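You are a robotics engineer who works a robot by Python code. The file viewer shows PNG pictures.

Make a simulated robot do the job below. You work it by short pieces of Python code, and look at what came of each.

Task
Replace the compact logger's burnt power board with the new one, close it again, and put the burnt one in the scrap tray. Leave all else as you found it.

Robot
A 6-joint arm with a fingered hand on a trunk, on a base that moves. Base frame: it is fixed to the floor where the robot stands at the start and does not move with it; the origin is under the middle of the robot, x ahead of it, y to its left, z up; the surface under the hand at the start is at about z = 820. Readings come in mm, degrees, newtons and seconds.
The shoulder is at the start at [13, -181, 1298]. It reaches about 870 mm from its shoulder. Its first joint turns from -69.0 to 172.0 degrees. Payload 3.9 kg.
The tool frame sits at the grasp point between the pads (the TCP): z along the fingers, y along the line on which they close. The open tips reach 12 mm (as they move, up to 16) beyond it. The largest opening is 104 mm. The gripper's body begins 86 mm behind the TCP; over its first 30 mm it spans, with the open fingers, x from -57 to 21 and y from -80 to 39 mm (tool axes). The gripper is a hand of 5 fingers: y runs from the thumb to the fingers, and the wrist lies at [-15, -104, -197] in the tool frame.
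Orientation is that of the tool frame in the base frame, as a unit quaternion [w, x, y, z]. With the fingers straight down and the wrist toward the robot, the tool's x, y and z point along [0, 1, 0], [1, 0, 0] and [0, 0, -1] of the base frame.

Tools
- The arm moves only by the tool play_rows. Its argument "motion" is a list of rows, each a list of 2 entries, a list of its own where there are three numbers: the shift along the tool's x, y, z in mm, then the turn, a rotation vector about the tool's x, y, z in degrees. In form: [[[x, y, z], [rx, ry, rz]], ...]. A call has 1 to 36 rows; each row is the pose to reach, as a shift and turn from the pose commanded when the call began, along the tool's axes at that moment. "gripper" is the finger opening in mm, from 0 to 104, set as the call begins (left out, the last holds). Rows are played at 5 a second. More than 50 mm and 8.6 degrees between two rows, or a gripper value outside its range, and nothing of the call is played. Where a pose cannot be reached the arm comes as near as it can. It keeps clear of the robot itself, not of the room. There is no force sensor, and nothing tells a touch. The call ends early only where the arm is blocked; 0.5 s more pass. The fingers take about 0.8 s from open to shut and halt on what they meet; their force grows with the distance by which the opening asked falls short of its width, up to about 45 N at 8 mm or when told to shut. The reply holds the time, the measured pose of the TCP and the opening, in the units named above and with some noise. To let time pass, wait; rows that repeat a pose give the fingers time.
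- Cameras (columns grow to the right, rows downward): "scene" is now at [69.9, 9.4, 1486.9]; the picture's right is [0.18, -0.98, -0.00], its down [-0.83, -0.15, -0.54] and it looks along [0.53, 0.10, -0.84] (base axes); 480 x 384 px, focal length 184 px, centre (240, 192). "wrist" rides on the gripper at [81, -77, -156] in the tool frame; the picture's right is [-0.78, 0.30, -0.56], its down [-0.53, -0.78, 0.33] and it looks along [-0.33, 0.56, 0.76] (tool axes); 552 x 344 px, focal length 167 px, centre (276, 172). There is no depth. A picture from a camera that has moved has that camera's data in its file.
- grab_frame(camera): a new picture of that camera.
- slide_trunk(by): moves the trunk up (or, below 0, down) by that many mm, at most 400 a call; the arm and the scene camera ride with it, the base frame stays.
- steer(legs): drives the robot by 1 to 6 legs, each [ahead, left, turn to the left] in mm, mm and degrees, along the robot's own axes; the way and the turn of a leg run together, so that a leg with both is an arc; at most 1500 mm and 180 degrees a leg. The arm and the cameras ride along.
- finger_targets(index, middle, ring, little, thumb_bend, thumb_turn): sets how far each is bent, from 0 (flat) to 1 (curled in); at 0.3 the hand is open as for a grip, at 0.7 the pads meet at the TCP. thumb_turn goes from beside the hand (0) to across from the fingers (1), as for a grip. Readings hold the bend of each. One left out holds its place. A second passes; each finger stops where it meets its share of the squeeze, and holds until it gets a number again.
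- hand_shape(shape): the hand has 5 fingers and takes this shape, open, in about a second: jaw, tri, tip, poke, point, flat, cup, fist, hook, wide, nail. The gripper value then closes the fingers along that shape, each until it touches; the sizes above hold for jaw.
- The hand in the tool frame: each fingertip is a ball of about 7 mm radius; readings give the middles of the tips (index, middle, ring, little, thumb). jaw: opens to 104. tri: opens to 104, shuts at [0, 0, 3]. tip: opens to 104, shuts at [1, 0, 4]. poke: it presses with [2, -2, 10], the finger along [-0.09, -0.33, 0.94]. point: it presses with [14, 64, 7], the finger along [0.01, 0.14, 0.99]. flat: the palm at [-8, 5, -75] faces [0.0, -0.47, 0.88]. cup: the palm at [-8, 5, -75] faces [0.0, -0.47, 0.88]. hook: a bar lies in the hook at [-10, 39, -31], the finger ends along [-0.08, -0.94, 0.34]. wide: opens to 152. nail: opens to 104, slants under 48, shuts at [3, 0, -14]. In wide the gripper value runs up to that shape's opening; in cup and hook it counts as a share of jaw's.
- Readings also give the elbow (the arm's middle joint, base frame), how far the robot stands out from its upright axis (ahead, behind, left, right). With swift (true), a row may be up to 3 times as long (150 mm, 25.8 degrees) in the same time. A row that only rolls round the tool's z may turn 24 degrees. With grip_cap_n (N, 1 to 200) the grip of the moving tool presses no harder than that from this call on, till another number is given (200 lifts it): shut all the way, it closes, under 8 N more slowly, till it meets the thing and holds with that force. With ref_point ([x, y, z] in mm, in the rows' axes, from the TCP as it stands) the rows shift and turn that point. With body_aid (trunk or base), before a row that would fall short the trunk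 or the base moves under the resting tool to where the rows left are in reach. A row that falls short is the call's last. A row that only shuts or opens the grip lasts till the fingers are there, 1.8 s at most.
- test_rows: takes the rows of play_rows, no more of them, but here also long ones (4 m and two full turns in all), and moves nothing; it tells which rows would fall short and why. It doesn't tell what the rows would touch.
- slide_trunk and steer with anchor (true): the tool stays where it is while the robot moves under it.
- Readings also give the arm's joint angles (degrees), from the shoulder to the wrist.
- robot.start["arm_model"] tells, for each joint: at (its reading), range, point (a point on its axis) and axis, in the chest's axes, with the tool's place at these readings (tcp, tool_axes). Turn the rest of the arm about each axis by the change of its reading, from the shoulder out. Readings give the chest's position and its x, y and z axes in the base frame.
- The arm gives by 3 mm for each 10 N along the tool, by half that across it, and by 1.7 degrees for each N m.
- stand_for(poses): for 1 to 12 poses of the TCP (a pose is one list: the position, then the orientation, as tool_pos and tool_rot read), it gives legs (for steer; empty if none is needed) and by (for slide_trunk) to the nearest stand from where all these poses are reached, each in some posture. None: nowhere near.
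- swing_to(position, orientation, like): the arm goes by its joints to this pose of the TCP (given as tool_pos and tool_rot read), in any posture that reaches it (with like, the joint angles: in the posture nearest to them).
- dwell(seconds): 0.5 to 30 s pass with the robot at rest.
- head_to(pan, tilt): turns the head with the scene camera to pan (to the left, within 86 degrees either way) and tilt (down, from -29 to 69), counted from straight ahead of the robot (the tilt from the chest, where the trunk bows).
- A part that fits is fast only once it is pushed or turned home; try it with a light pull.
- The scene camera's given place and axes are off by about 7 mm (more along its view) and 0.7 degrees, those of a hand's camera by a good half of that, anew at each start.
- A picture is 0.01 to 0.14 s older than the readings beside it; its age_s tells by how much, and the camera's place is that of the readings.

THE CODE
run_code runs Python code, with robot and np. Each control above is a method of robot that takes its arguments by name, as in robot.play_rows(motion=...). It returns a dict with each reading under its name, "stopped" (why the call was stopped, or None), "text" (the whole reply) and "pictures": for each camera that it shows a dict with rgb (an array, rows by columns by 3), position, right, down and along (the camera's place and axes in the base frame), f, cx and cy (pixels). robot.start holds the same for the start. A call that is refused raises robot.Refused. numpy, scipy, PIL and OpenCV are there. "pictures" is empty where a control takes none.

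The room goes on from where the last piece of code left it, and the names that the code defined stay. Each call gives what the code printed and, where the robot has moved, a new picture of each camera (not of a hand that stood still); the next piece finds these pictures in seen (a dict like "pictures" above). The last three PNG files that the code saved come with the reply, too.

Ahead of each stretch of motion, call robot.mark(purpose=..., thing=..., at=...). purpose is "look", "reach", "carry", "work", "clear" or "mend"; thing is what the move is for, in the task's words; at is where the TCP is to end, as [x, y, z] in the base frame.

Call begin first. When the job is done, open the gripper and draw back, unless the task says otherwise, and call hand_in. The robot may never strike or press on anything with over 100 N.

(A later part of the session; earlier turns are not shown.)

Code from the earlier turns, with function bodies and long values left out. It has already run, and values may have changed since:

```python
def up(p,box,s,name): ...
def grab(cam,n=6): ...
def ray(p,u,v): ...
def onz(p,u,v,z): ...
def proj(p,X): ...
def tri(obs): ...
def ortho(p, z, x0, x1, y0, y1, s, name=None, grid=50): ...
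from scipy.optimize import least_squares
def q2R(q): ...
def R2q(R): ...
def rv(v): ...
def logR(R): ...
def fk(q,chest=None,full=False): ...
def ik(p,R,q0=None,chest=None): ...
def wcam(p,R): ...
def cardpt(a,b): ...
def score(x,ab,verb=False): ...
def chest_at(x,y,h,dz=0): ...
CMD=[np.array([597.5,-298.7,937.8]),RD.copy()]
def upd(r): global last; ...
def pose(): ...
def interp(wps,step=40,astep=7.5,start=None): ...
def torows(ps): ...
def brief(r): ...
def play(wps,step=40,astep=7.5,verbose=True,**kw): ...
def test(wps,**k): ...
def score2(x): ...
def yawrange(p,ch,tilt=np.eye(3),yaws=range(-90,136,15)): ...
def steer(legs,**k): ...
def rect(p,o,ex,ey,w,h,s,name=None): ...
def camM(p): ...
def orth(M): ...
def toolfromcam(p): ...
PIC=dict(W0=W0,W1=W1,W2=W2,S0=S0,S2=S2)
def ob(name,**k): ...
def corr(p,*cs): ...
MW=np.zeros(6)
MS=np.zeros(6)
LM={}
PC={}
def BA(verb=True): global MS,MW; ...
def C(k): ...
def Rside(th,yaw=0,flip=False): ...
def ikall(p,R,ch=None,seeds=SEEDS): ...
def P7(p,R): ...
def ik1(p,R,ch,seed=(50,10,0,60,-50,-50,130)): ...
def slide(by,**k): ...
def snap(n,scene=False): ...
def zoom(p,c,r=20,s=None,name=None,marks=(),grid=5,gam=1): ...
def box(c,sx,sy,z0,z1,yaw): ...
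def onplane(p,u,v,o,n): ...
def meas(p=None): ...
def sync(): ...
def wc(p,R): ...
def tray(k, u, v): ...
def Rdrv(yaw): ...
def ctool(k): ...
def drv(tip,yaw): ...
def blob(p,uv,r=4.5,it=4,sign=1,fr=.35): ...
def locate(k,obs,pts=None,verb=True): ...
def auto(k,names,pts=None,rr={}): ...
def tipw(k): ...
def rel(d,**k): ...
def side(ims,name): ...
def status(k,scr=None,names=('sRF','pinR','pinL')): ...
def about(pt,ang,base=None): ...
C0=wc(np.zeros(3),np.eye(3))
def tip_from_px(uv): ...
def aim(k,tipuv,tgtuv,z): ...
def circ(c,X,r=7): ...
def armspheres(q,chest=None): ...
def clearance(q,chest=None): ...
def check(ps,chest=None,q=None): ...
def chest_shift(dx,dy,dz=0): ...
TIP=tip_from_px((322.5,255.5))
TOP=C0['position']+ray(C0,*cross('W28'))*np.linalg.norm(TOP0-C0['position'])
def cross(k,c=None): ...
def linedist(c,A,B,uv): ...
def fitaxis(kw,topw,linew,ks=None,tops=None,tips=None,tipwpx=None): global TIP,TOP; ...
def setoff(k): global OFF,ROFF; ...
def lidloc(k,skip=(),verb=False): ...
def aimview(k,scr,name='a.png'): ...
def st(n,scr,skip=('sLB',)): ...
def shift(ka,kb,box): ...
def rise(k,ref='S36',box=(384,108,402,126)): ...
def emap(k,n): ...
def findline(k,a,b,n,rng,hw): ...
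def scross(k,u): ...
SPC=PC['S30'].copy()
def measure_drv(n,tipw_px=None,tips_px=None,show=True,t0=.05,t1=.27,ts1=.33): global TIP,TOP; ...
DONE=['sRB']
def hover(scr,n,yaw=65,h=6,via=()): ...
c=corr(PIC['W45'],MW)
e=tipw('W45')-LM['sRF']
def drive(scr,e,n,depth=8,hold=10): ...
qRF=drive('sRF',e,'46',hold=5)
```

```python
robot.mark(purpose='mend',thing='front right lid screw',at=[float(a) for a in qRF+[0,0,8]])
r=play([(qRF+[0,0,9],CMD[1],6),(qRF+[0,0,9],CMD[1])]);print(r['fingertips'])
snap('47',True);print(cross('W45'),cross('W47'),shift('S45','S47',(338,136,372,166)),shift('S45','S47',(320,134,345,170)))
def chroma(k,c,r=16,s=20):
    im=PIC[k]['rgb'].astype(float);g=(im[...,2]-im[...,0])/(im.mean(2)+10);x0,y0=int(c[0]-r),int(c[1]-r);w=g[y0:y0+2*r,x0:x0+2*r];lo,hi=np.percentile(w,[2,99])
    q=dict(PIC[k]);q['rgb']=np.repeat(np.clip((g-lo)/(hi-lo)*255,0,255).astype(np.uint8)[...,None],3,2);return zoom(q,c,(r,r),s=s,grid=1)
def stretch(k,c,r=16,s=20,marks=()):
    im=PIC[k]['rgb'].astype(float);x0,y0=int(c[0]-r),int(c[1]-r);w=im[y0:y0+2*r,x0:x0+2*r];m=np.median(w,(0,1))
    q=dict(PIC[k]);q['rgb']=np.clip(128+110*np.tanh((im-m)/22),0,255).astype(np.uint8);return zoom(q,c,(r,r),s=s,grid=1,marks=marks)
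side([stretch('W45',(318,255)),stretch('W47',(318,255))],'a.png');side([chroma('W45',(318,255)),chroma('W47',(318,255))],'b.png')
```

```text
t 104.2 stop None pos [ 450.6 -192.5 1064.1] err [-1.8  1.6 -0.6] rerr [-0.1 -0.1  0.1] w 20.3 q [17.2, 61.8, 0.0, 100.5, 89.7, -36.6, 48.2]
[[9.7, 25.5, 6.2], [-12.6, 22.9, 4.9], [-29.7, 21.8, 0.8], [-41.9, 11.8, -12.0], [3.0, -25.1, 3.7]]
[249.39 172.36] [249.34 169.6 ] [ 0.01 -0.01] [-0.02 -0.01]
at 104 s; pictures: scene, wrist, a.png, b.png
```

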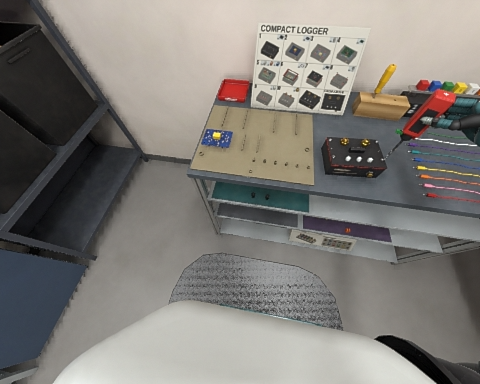

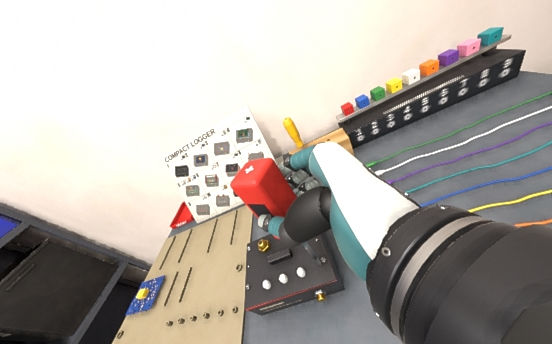

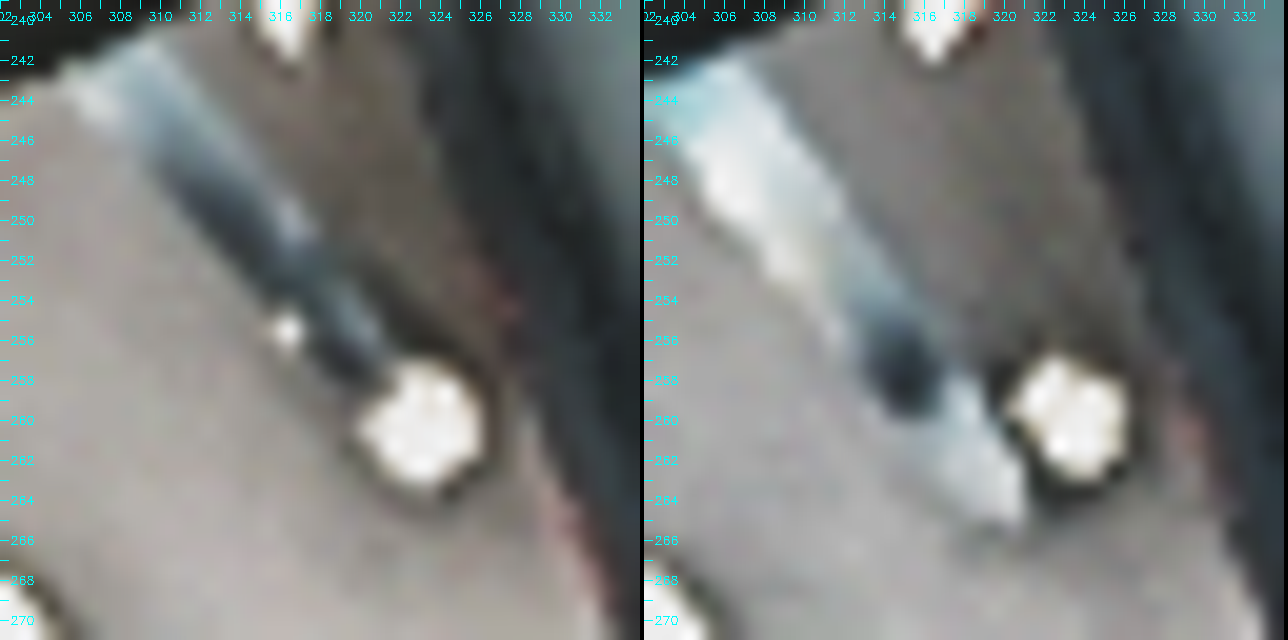

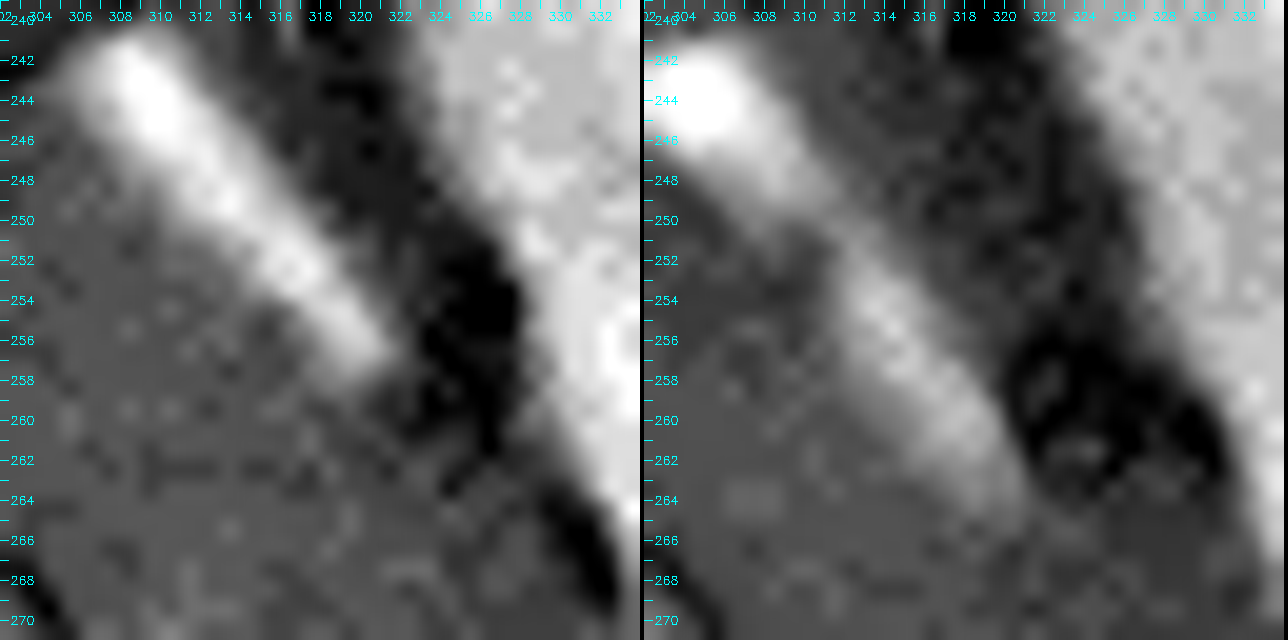

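```python
def blobloc(k,names,extra={},verb=False):
    c=corr(PIC[k],MW);o=dict(extra)
    for n in names:
        u=proj(c,LM[n]);o[n]=blob(PIC[k],u,r=2.6,sign=-1,fr=.6) if n[0]=='g' else blob(PIC[k],u,r=2.6 if n[0]=='p' else 3.2)
    locate(k,o,verb=verb)
def refit(n,tip,line,tips=None):
    kw,ks='W'+n,'S'+n;PC[ks]=SPC;p,R=ctool(kw);cs=C(ks);global TIP,TOP
    A=lambda t:TIP+(TOP-TIP)*t;cw=cross(kw);T0,P0=TOP.copy(),TIP.copy()
    TIP=tip_from_px(tip)
    ls,s2=findline(ks,proj(cs,p+R@A(.33)),proj(cs,p+R@A(.06)),7,2.5,.9);tops=scross(ks,proj(cs,p+R@TOP))
    def f(x):
        top,t=x[:3],x[3:];r=[(np.linalg.norm(top-t)-220.2)/.4,*((proj(C0,top)-cw)/.3),*((proj(C0,t)-tip)/.35),*(linedist(C0,top,t,line)/.25),*(linedist(cs,p+R@top,p+R@t,ls)/.5),*((top-T0)/3)]
        if tops is not None: r+=[*((proj(cs,p+R@top)-tops)/.5)]
        return r
    r=least_squares(f,np.r_[TOP,TIP]);TOP,TIP=r.x[:3],r.x[3:];print('TOP',TOP,'TIP',TIP,'px',proj(C0,TIP),np.round(r.fun,1))
blobloc('W47',['sRF','pinR','gL'],verb=True)
refit('47',(320.5,265.2),[(306.2,246),(313.7,256)]);print(tipw('W47')-LM['sRF']);setoff('W47')
def near(scr,n,yaw=65,h=3,wps=()):
    r=play(list(wps)+[(*drv(LM[scr]+[0,0,h],yaw),6)],astep=5);snap(n,True);print(r['fingertips'],cross('W'+n))
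    c=corr(PIC['W'+n],MW);cs=corr(PIC['S'+n],MS,SPC);p,R=toolfromcam(PIC['W'+n])
    side([stretch('W'+n,proj(C0,TIP)-[2,2],14,24,marks=[proj(C0,TIP),proj(C0,TIP+(TOP-TIP)*.15)]),zoom('W'+n,proj(C0,TIP),(7,7),s=48,grid=1,gam=.8)],'a.png')
near('sRF','48')
```

```text
W47 corr [ 2.21 -0.44  1.13  0.01  0.09 -0.15] {'sRF': [-0.4, -0.3], 'pinR': [0.4, -0.1], 'gL': [0.2, 0.7]}
TOP [ 48.52   7.03 -17.41] TIP [-153.86  -25.92   62.94] px [320.47 265.15] [ 0.1 -0.1 -0.1 -0.1 -0.1  0.  -0.1  0.1  0.4  0.5  0.9 -0.1 -0.   0.7]
[-11.54   4.39   9.31]
OFF [-1.68  0.02 -2.38] [-0.2  -0.03  0.06]
t 104.9 stop None pos [ 449.1 -192.8 1059.1] err [-2.8  1.4  0.2] rerr [0.1 0.3 0.1] w 20.3 q [15.1, 62.4, 0.0, 100.5, 92.7, -31.7, 42.6]
[[9.7, 25.5, 6.2], [-12.6, 22.9, 4.9], [-29.7, 21.8, 0.8], [-41.9, 11.8, -12.0], [3.0, -25.1, 3.7]] [249.33 169.59]
at 105 s; pictures: scene, wrist, a.png
```

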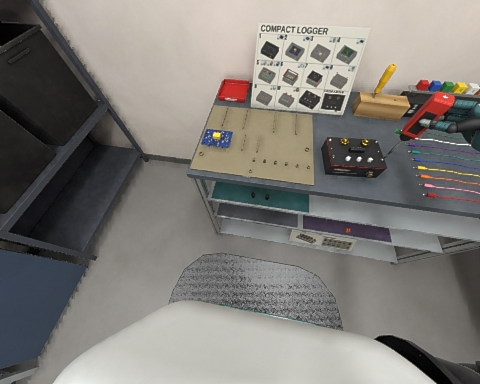

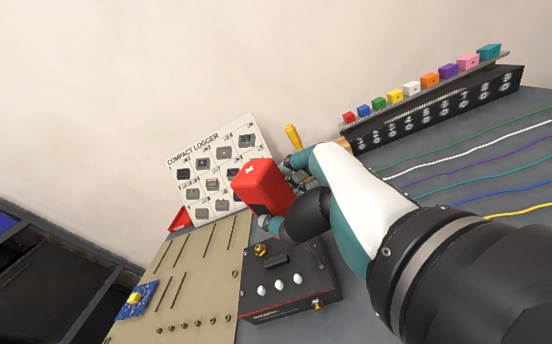

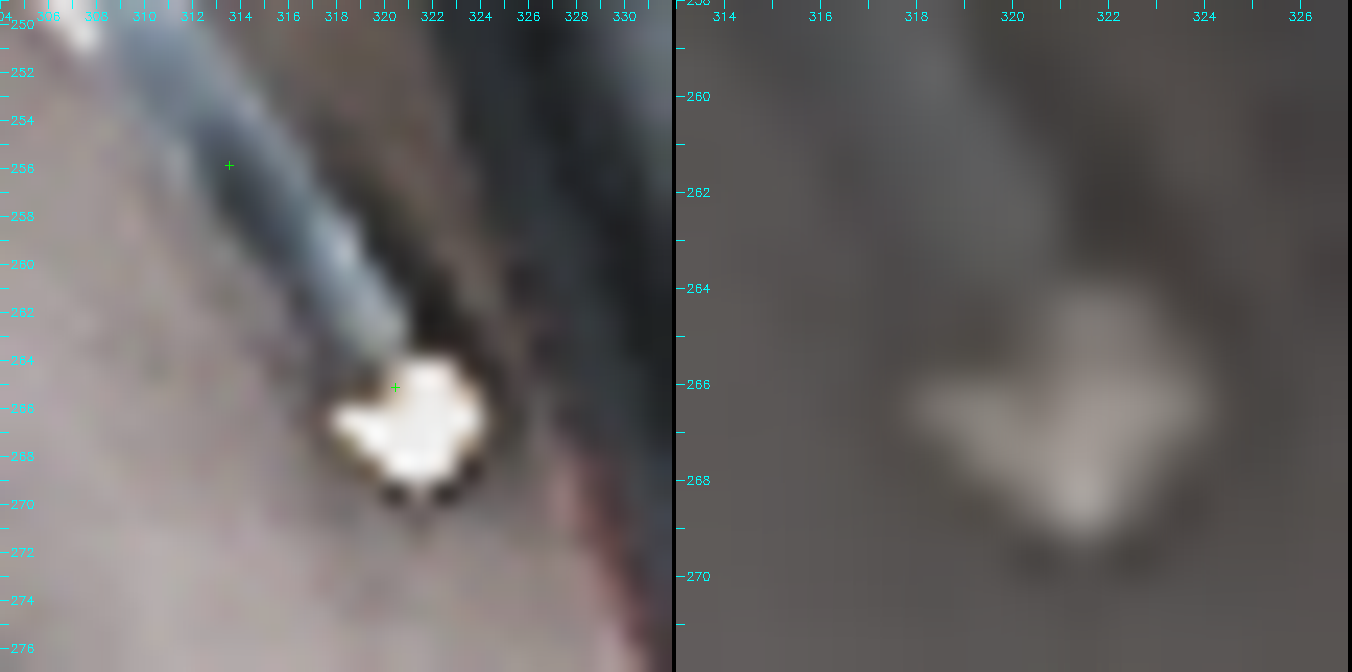

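```python
blobloc('W48',['pinR','gL'],dict(sRF=(321.1,266.3)),verb=True);e=tipw('W48')-LM['sRF'];print(e)
def drive(scr,e,n,depth=6,hold=8):
    robot.mark(purpose='work',thing='lid screw',at=[float(a) for a in CMD[0]-e-[0,0,depth]])
    q=CMD[0]-e;R=CMD[1].copy()
    r=play([(q+[0,0,1.5],R),(q+[0,0,-depth],R,2.5)]+[(q+[0,0,-depth],R)]*hold)
    snap(n,True);print(r['fingertips'],cross('W'+n));u=proj(corr(PIC['S'+n],MS,SPC),LM[scr]+[0,0,10])
    side([stretch('W'+n,proj(C0,TIP)-[2,2],14,24),zoom('S'+n,u,(14,14),s=24,grid=1)],'a.png');return q
qRF=drive('sRF',e,'49')
```

```text
W48 corr [ 1.27  0.73  2.38 -0.05  0.07 -0.13] {'sRF': [-0.6, -0.4], 'pinR': [0.1, 0.0], 'gL': [0.8, 0.9]}
[ 0.05 -0.74  2.41]
t 107.4 stop None pos [ 449.2 -191.7 1051.3] err [-2.7  1.7  0.8] rerr [ 0.2 -0.1  0.2] w 20.3 q [14.8, 61.4, 0.0, 99.8, 93.4, -31.3, 40.8]
[[9.7, 25.5, 6.2], [-12.6, 22.9, 4.9], [-29.7, 21.8, 0.8], [-43.3, 12.8, -11.6], [3.0, -25.1, 3.7]] [249.1  169.27]
at 107 s; pictures: scene, wrist, a.png
```

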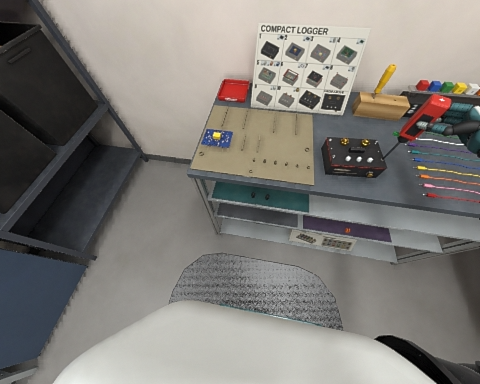

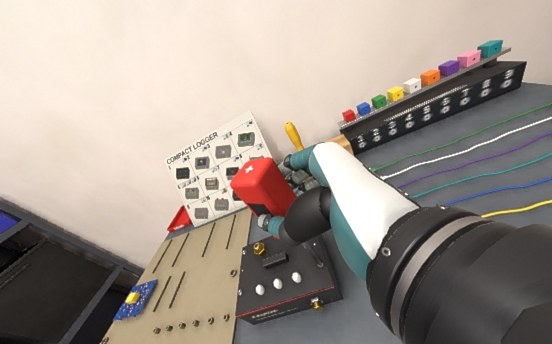

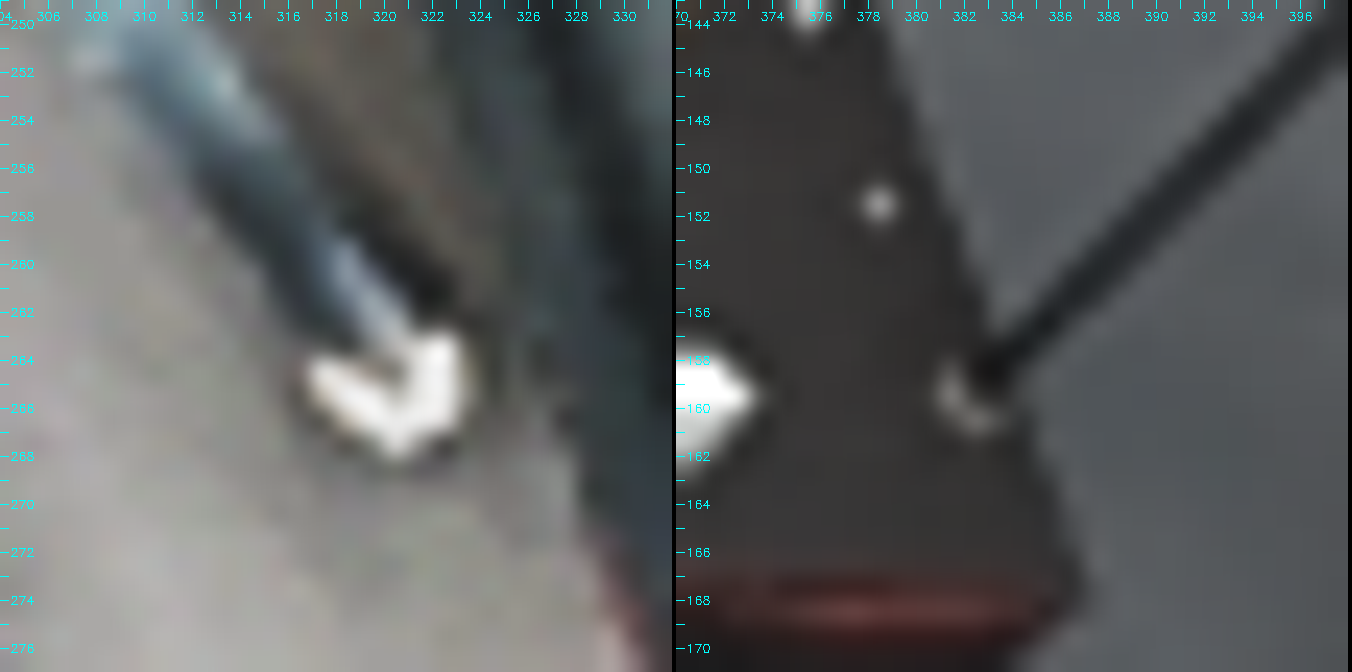

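```python
def nosebox(k):
    p,R=toolfromcam(PIC['W'+k[1:]]);u=proj(corr(PIC[k],MS,SPC),p+R@(TIP+(TOP-TIP)*.44));return (int(u[0]-9),int(u[1]-9),int(u[0]+9),int(u[1]+9))
def risefrom(a,b):
    d=shift(a,b,nosebox(a));s=corr(PIC[a],MS,SPC);p,R=toolfromcam(PIC['W'+a[1:]]);X=p+R@(TIP+(TOP-TIP)*.44);g=proj(s,X+[0,0,1])-proj(s,X);return round(float(d@g/(g@g)),1)
r=play([(CMD[0]+[0,0,-4],CMD[1],2)]+[(CMD[0]+[0,0,-4],CMD[1])]*8);snap('50',True);print(risefrom('S49','S50'),cross('W50'))
```

```text
t 109.5 stop None pos [ 448.5 -191.6 1052. ] err [-3.4  1.8  5.5] rerr [ 0.5 -0.6  0.1] w 20.2 q [14.4, 61.8, 0.0, 99.9, 94.4, -30.5, 40.0]
2.2 [248.45 168.78]
at 110 s; pictures: scene, wrist
```

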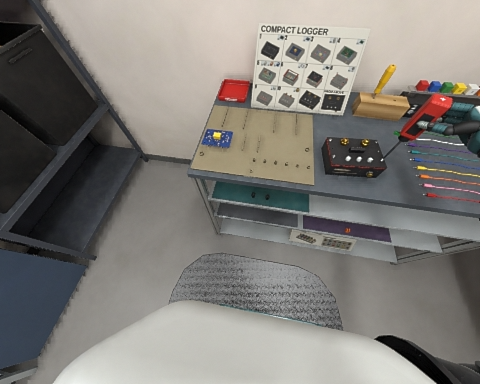

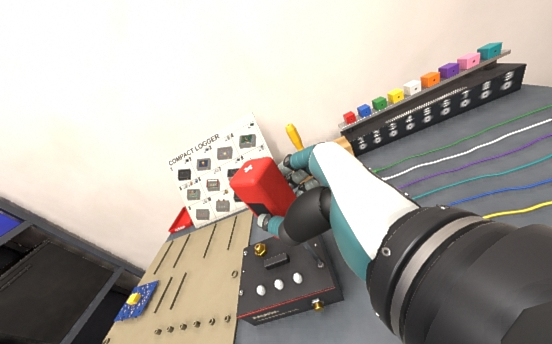

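```python
r=play([(CMD[0]+[0,0,1.5],CMD[1])]*3);snap('51',True);print(risefrom('S49','S51'),cross('W51'))
robot.mark(purpose='clear',thing='front right lid screw',at=[float(a) for a in CMD[0]+[0,0,40]])
r=play([(CMD[0]+[0,0,14],CMD[1],5),(CMD[0]+[0,0,44],CMD[1],12)]);snap('52',True);print(r['fingertips'],cross('W52'))
c=corr(PIC['W52'],MW);cs=corr(PIC['S52'],MS,SPC)
side([stretch('W52',proj(C0,TIP),16,20,marks=[proj(C0,TIP)]),zoom('S52',proj(cs,LM['sRF']+[0,0,15]),(14,14),s=23,grid=1,marks=[proj(cs,LM['sRF']),proj(cs,LM['sRF']+[0,0,6])])],'a.png')
```

```text
t 114.8 stop None pos [ 449.  -192.9 1053.6] err [-2.9  0.5  5.6] rerr [ 0.5 -0.6  0.1] w 20.2 q [14.7, 61.8, 0.0, 99.8, 94.3, -30.7, 40.1]
3.4 [248.3  168.65]
t 117.4 stop None pos [ 450.6 -191.8 1091.6] err [-1.3  1.6 -0.4] rerr [ 0.3 -0.1  0.3] w 20.1 q [17.0, 64.9, 0.0, 102.3, 91.6, -32.4, 47.3]
[[11.1, 23.7, 5.6], [-12.6, 22.9, 4.9], [-30.0, 23.3, 1.0], [-44.8, 12.3, -12.8], [-2.8, -25.8, 2.2]] [249.23 174.45]
at 117 s; pictures: scene, wrist, a.png
```

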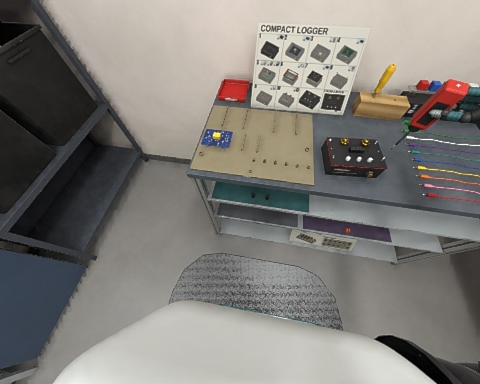

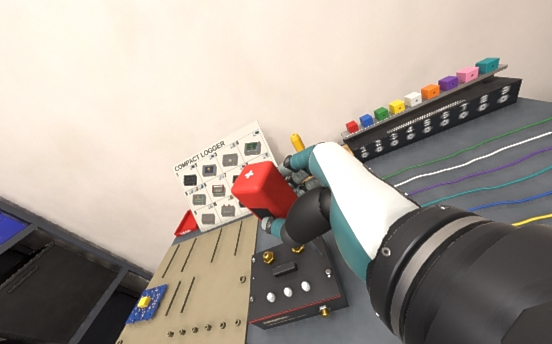

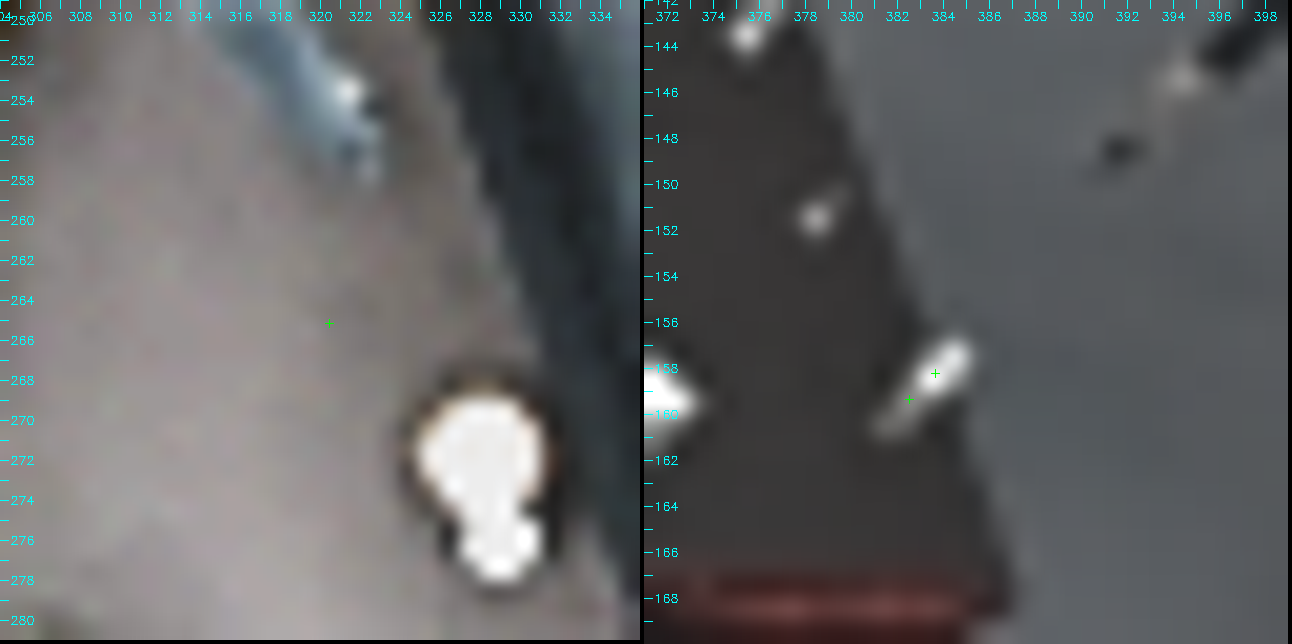

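```python
DONE.append('sRF')
blobloc('W52',['pinR','gL']);refit('52',(322.4,257.9),[(316.2,250.5),(319.5,254.5)]);setoff('W52')
robot.mark(purpose='reach',thing='front left lid screw',at=[float(a) for a in drv(LM['sLF'],65)[0]])
wps=[(*drv(LM['sLF']+[0,-25,30],65),28),(*drv(LM['sLF']+[0,0,16],65),15)]
print(check(interp(wps)))
near('sLF','53',h=4,wps=wps)
c=corr(PIC['W53'],MW);zoom('W53',(330,260),(60,50),name='b.png',marks=[proj(c,LM[n]) for n in('sLF','sLB','pinL','gL','ringL1')]);
```

```text
TOP [ 46.05   3.09 -15.97] TIP [-158.15  -12.71   65.11] px [322.34 257.7 ] [ 0.2 -0.  -0.5 -0.2 -0.6 -0.5  0.1  0.5  1.2 -0.8 -1.3  0.5 -0.4  1. ]
OFF [-4.08 -2.1  -0.7 ] [ 0.1  -0.08  0.25]
(0.0, 23.4, [20, 32, 121, 47, -57, 70], (156, 'logger', 13))
t 119.7 stop None pos [ 439.7  -29.6 1063.1] err [-1.8  1.1  1.7] rerr [-0.2 -0.   0.2] w 19.7 q [19.0, 31.2, 0.0, 121.0, 46.0, -55.9, 69.2]
[[10.8, 25.1, 6.3], [-12.6, 22.9, 4.9], [-30.7, 20.9, -0.2], [-43.0, 11.5, -12.6], [1.3, -25.0, 2.1]] [248.09 171.52]
b.png origin 270 210 scale 10
at 120 s; pictures: scene, wrist, a.png, b.png
```

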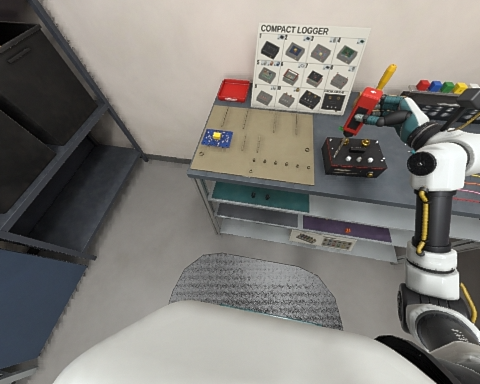

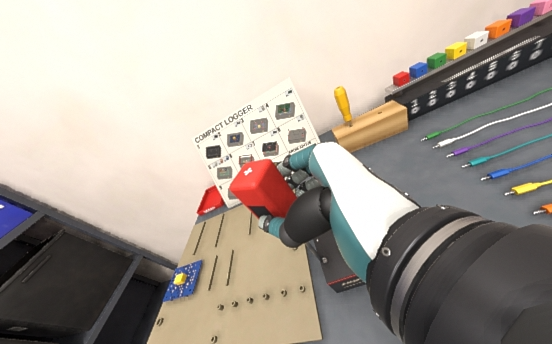

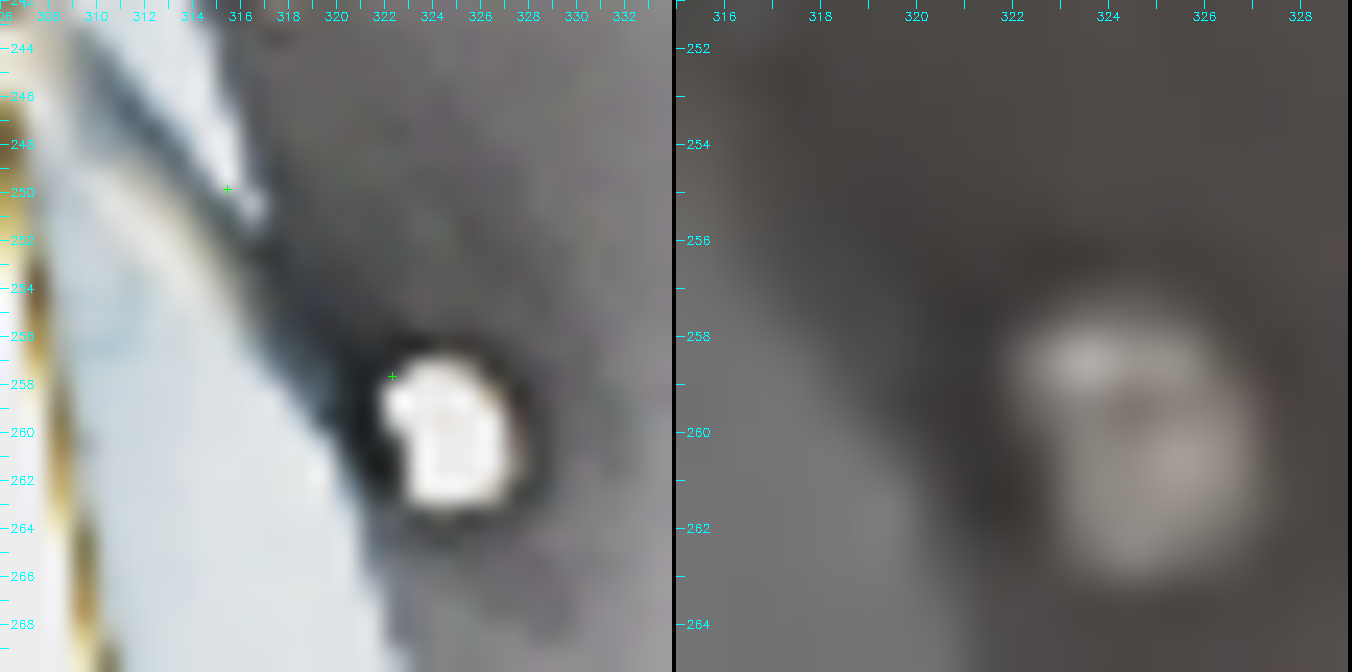

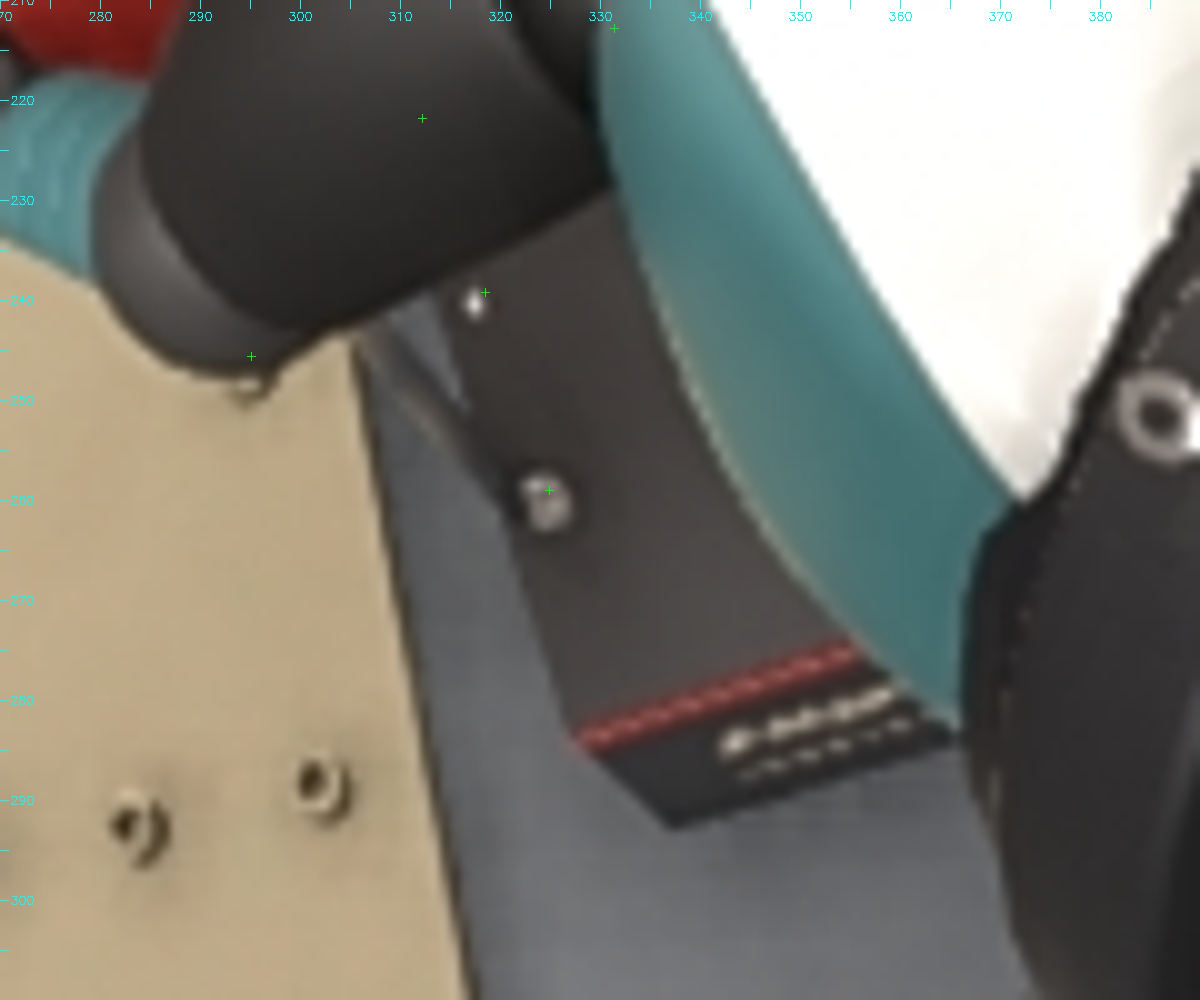

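```python
blobloc('W53',['pinL'],dict(sLF=(324.4,260.1)),verb=True);refit('53',(322.5,261.3),[(313.6,251),(318.1,256)]);print(tipw('W53')-LM['sLF']);setoff('W53')
near('sLF','54',h=2.5)
```

```text
W53 corr [ 1.   -1.25  0.26  0.08  0.07 -0.03] {'sLF': [-0.2, 0.0], 'pinL': [0.4, -0.1]}
TOP [ 48.68   4.53 -16.98] TIP [-155.68  -19.3    61.47] px [322.44 261.39] [-0.  -0.1  0.  -0.2  0.3  0.7 -0.4 -0.2 -0.1  0.9  0.5 -0.3 -0.   0.4]
[-5.12  1.43  9.18]
OFF [-1.85 -0.31  1.33] [-0.25 -0.04  0.05]
t 120.5 stop None pos [ 439.4  -31.6 1055.9] err [-0.8  0.7  1.1] rerr [-0.2 -0.  -0. ] w 19.6 q [16.9, 31.6, 0.0, 120.7, 46.3, -51.5, 67.4]
[[10.8, 25.1, 6.3], [-12.6, 22.9, 4.9], [-30.4, 21.3, 0.3], [-43.0, 11.5, -12.6], [1.3, -25.0, 2.1]] [247.77 170.94]
at 121 s; pictures: scene, wrist, a.png
```

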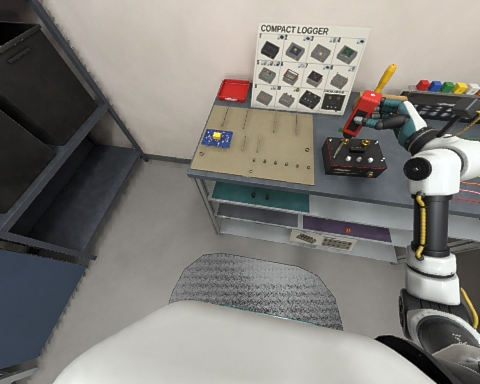

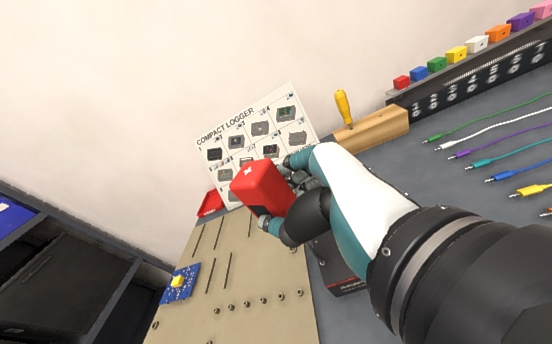

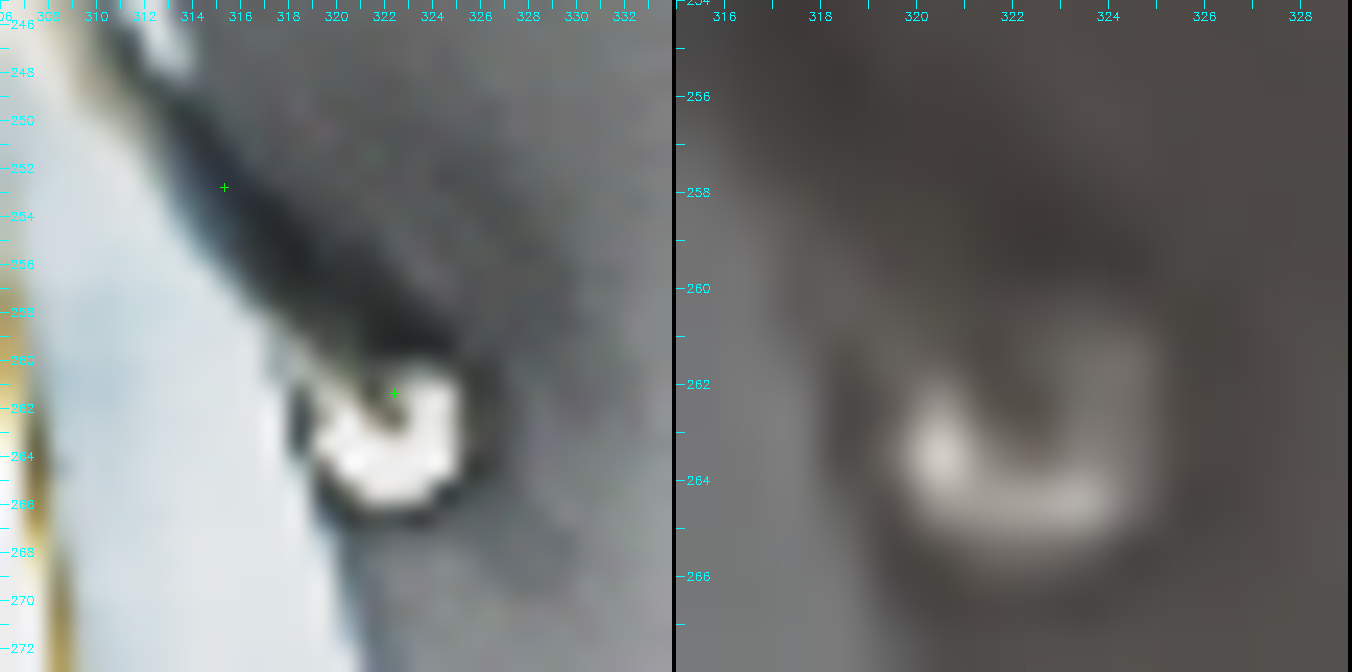

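```python
def press(scr,n,d1=5,d2=10.5,dxy=(0,0),hold=9):
    robot.mark(purpose='work',thing='lid screw',at=[float(a) for a in CMD[0]+[*dxy,-d2]])
    q=CMD[0]+[*dxy,0];R=CMD[1].copy()
    r=play([(q+[0,0,-d1],R,2.5)],verbose=False);snap(n+'a',True)
    r=play([(q+[0,0,-d2],R,3)]+[(q+[0,0,-d2],R)]*hold)
    snap(n,True);print(r['fingertips'],cross('W'+n+'a'),cross('W'+n),'rise',risefrom('S'+n+'a','S'+n))
    side([stretch('W'+n+'a',proj(C0,TIP)-[2,2],14,24),stretch('W'+n,proj(C0,TIP)-[2,2],14,24)],'a.png')
press('sLF','55')
```

```text
t 123.5 stop None pos [ 438.1  -31.4 1052.3] err [-2.1  0.9  8. ] rerr [-0.2 -1.1 -0.1] w 19.6 q [16.1, 31.2, 0.0, 120.2, 46.4, -49.6, 66.1]
[[11.7, 25.2, 5.8], [-12.2, 22.2, 4.8], [-30.4, 21.3, 0.3], [-42.3, 10.7, -12.8], [3.8, -25.5, 1.4]] [247.21 170.56] [246.78 169.62] rise 0.4
at 124 s; pictures: scene, wrist, a.png
```

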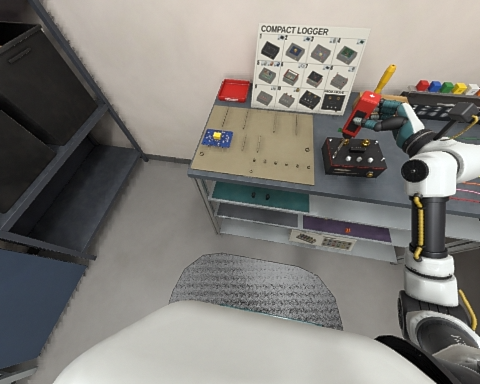

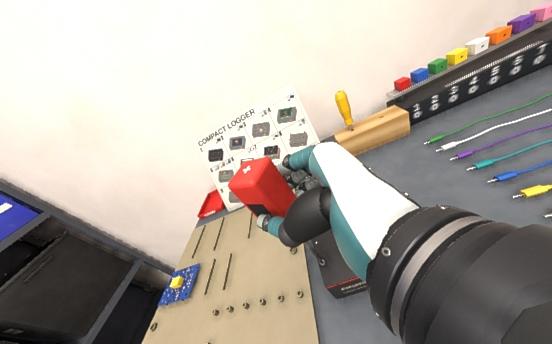

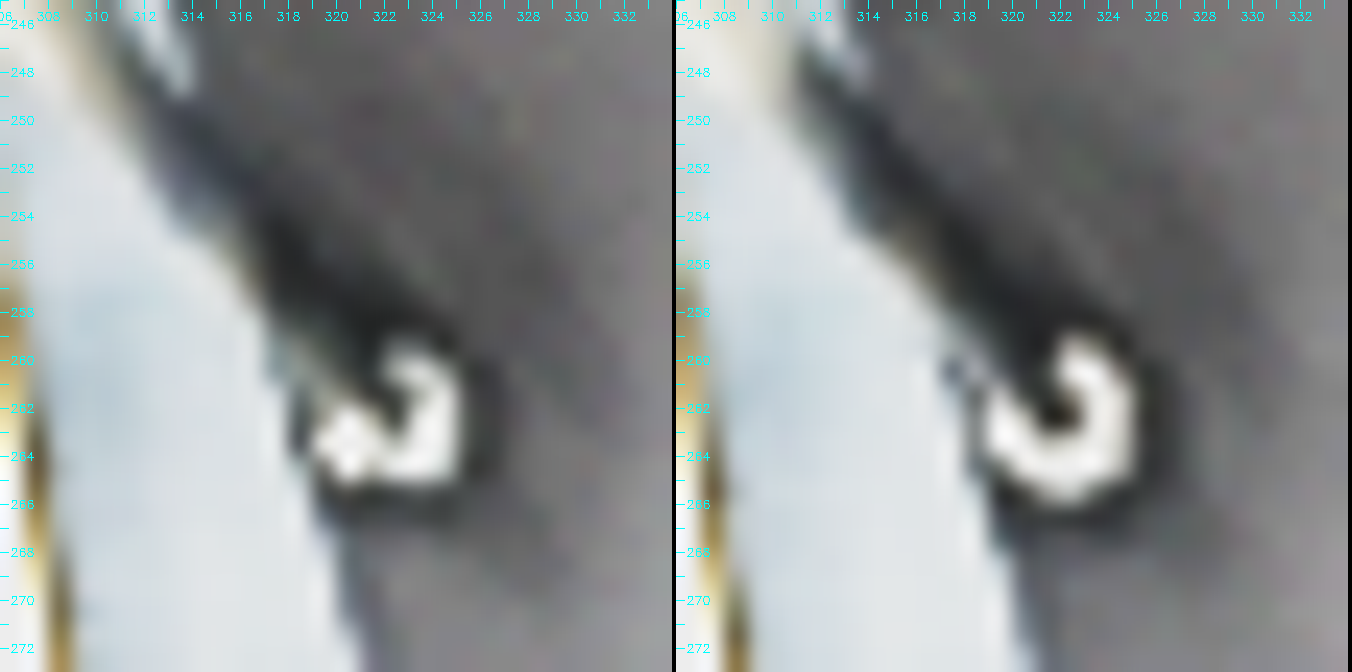

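```python
r=play([(CMD[0]+[0,0,3],CMD[1])]*6);snap('56',True);print(risefrom('S55a','S56'),cross('W56'),r['fingertips'])
side([zoom(k,(345,140),(22,22),s=10) for k in('S55a','S55','S56')],'a.png')
```

```text
t 129.4 stop None pos [ 436.6  -29.7 1055.2] err [-3.6  2.6  7.9] rerr [ 0.1 -0.6 -0.1] w 19.6 q [16.3, 31.5, 0.0, 120.6, 46.4, -50.4, 66.9]
1.4 [246.98 170.49] [[11.7, 25.2, 5.8], [-12.2, 22.2, 4.8], [-29.2, 22.2, -0.6], [-43.4, 12.2, -13.0], [1.4, -25.9, 2.0]]
at 130 s; pictures: scene, wrist, a.png
```

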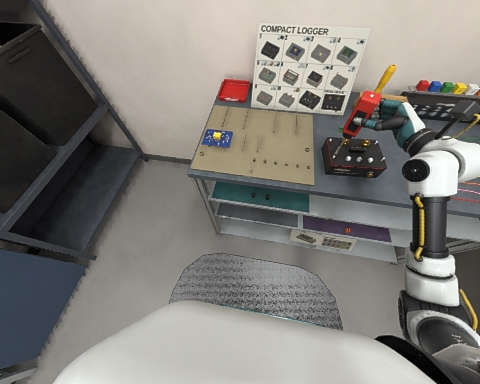

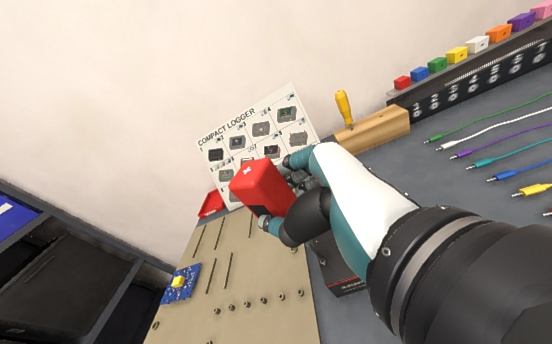

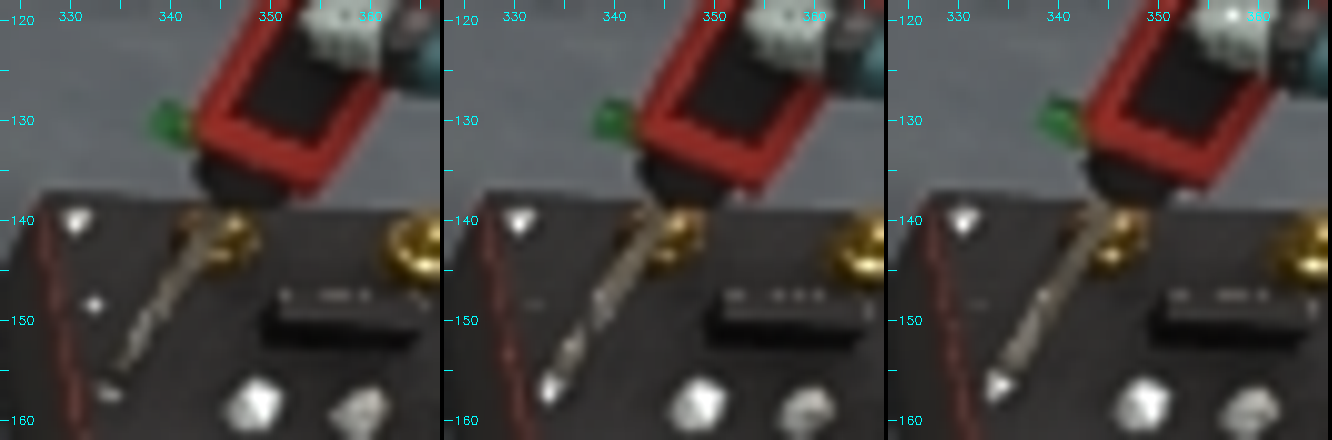

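```python
robot.mark(purpose='clear',thing='front left lid screw',at=[float(a) for a in CMD[0]+[0,0,40]])
r=play([(CMD[0]+[0,0,16],CMD[1],5),(CMD[0]+[0,0,42],CMD[1],13)]);snap('57',True);print(r['fingertips'],cross('W57'))
c=corr(PIC['W57'],MW);cs=corr(PIC['S57'],MS,SPC)
side([stretch('W57',proj(C0,TIP),16,20,marks=[proj(C0,TIP)]),zoom('S57',proj(cs,LM['sLF']+[0,0,15]),(14,14),s=23,grid=1,marks=[proj(cs,LM['sLF']),proj(cs,LM['sLF']+[0,0,6])])],'a.png')
```

```text
t 132.0 stop None pos [ 438.8  -31.1 1088.4] err [-1.4  1.2 -0.9] rerr [-0.2  0.1 -0.1] w 19.6 q [20.7, 33.0, 0.0, 122.3, 46.4, -55.6, 70.9]
[[11.0, 25.4, 6.1], [-13.2, 23.6, 5.1], [-30.3, 23.0, 0.5], [-44.2, 12.2, -12.5], [-0.7, -26.9, 2.8]] [248.36 172.62]
at 132 s; pictures: scene, wrist, a.png
```

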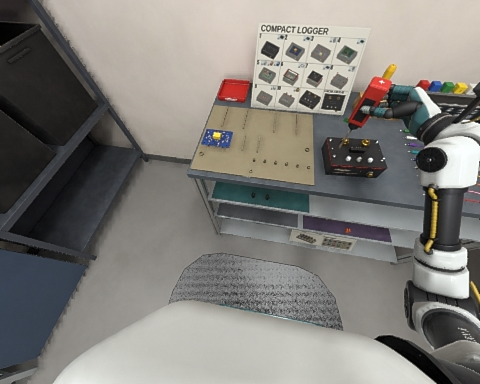

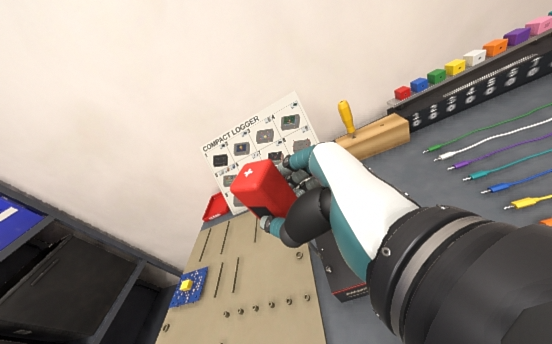

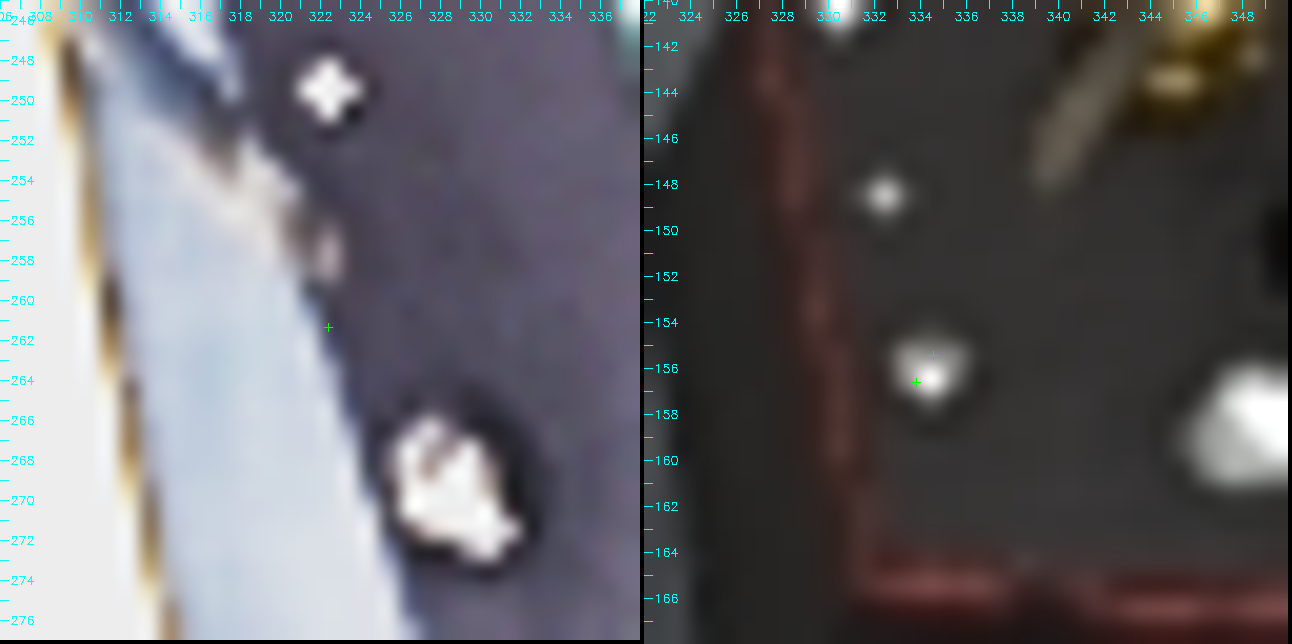

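```python
DONE.append('sLF')
blobloc('W57',['pinL'],verb=True);refit('57',(322.4,259.3),[(313.3,248.5),(319,255)]);setoff('W57')
robot.mark(purpose='reach',thing='rear left lid screw',at=[float(a) for a in drv(LM['sLB'],65)[0]])
wps=[(*drv(LM['sLB']+[-12,0,24],65),25)]
near('sLB','58',h=5,wps=wps)
c=corr(PIC['W58'],MW);zoom('W58',(330,270),(60,50),name='b.png',marks=[proj(c,LM[n]) for n in('sLF','sLB','pinL','gL','ringL1')]);
```

```text
W57 corr [ 0.74 -0.77  0.14  0.05  0.04 -0.03] {'pinL': [0.1, -0.1]}
TOP [ 48.6    2.39 -19.15] TIP [-155.5   -16.38   60.75] px [322.93 259.56] [-0.5 -0.4 -0.4  1.5  0.7  0.4  0.  -1.7 -4.  -0.  -0.7 -0.7  0.8  1. ]
OFF [-1.81 -0.51 -0.61] [-0.32  0.06 -0.13]
t 134.0 stop None pos [ 519.3  -23.1 1057.8] err [-1.8  1.8 -0.6] rerr [ 0.1 -0.2 -0. ] w 19.2 q [32.3, 20.2, 0.0, 103.2, 45.7, -57.3, 56.1]
[[11.0, 25.4, 6.1], [-12.8, 22.9, 4.3], [-30.1, 22.2, 0.2], [-43.5, 12.2, -13.0], [1.6, -25.7, 1.7]] [248.15 171.51]
b.png origin 270 220 scale 10
at 134 s; pictures: scene, wrist, a.png, b.png
```

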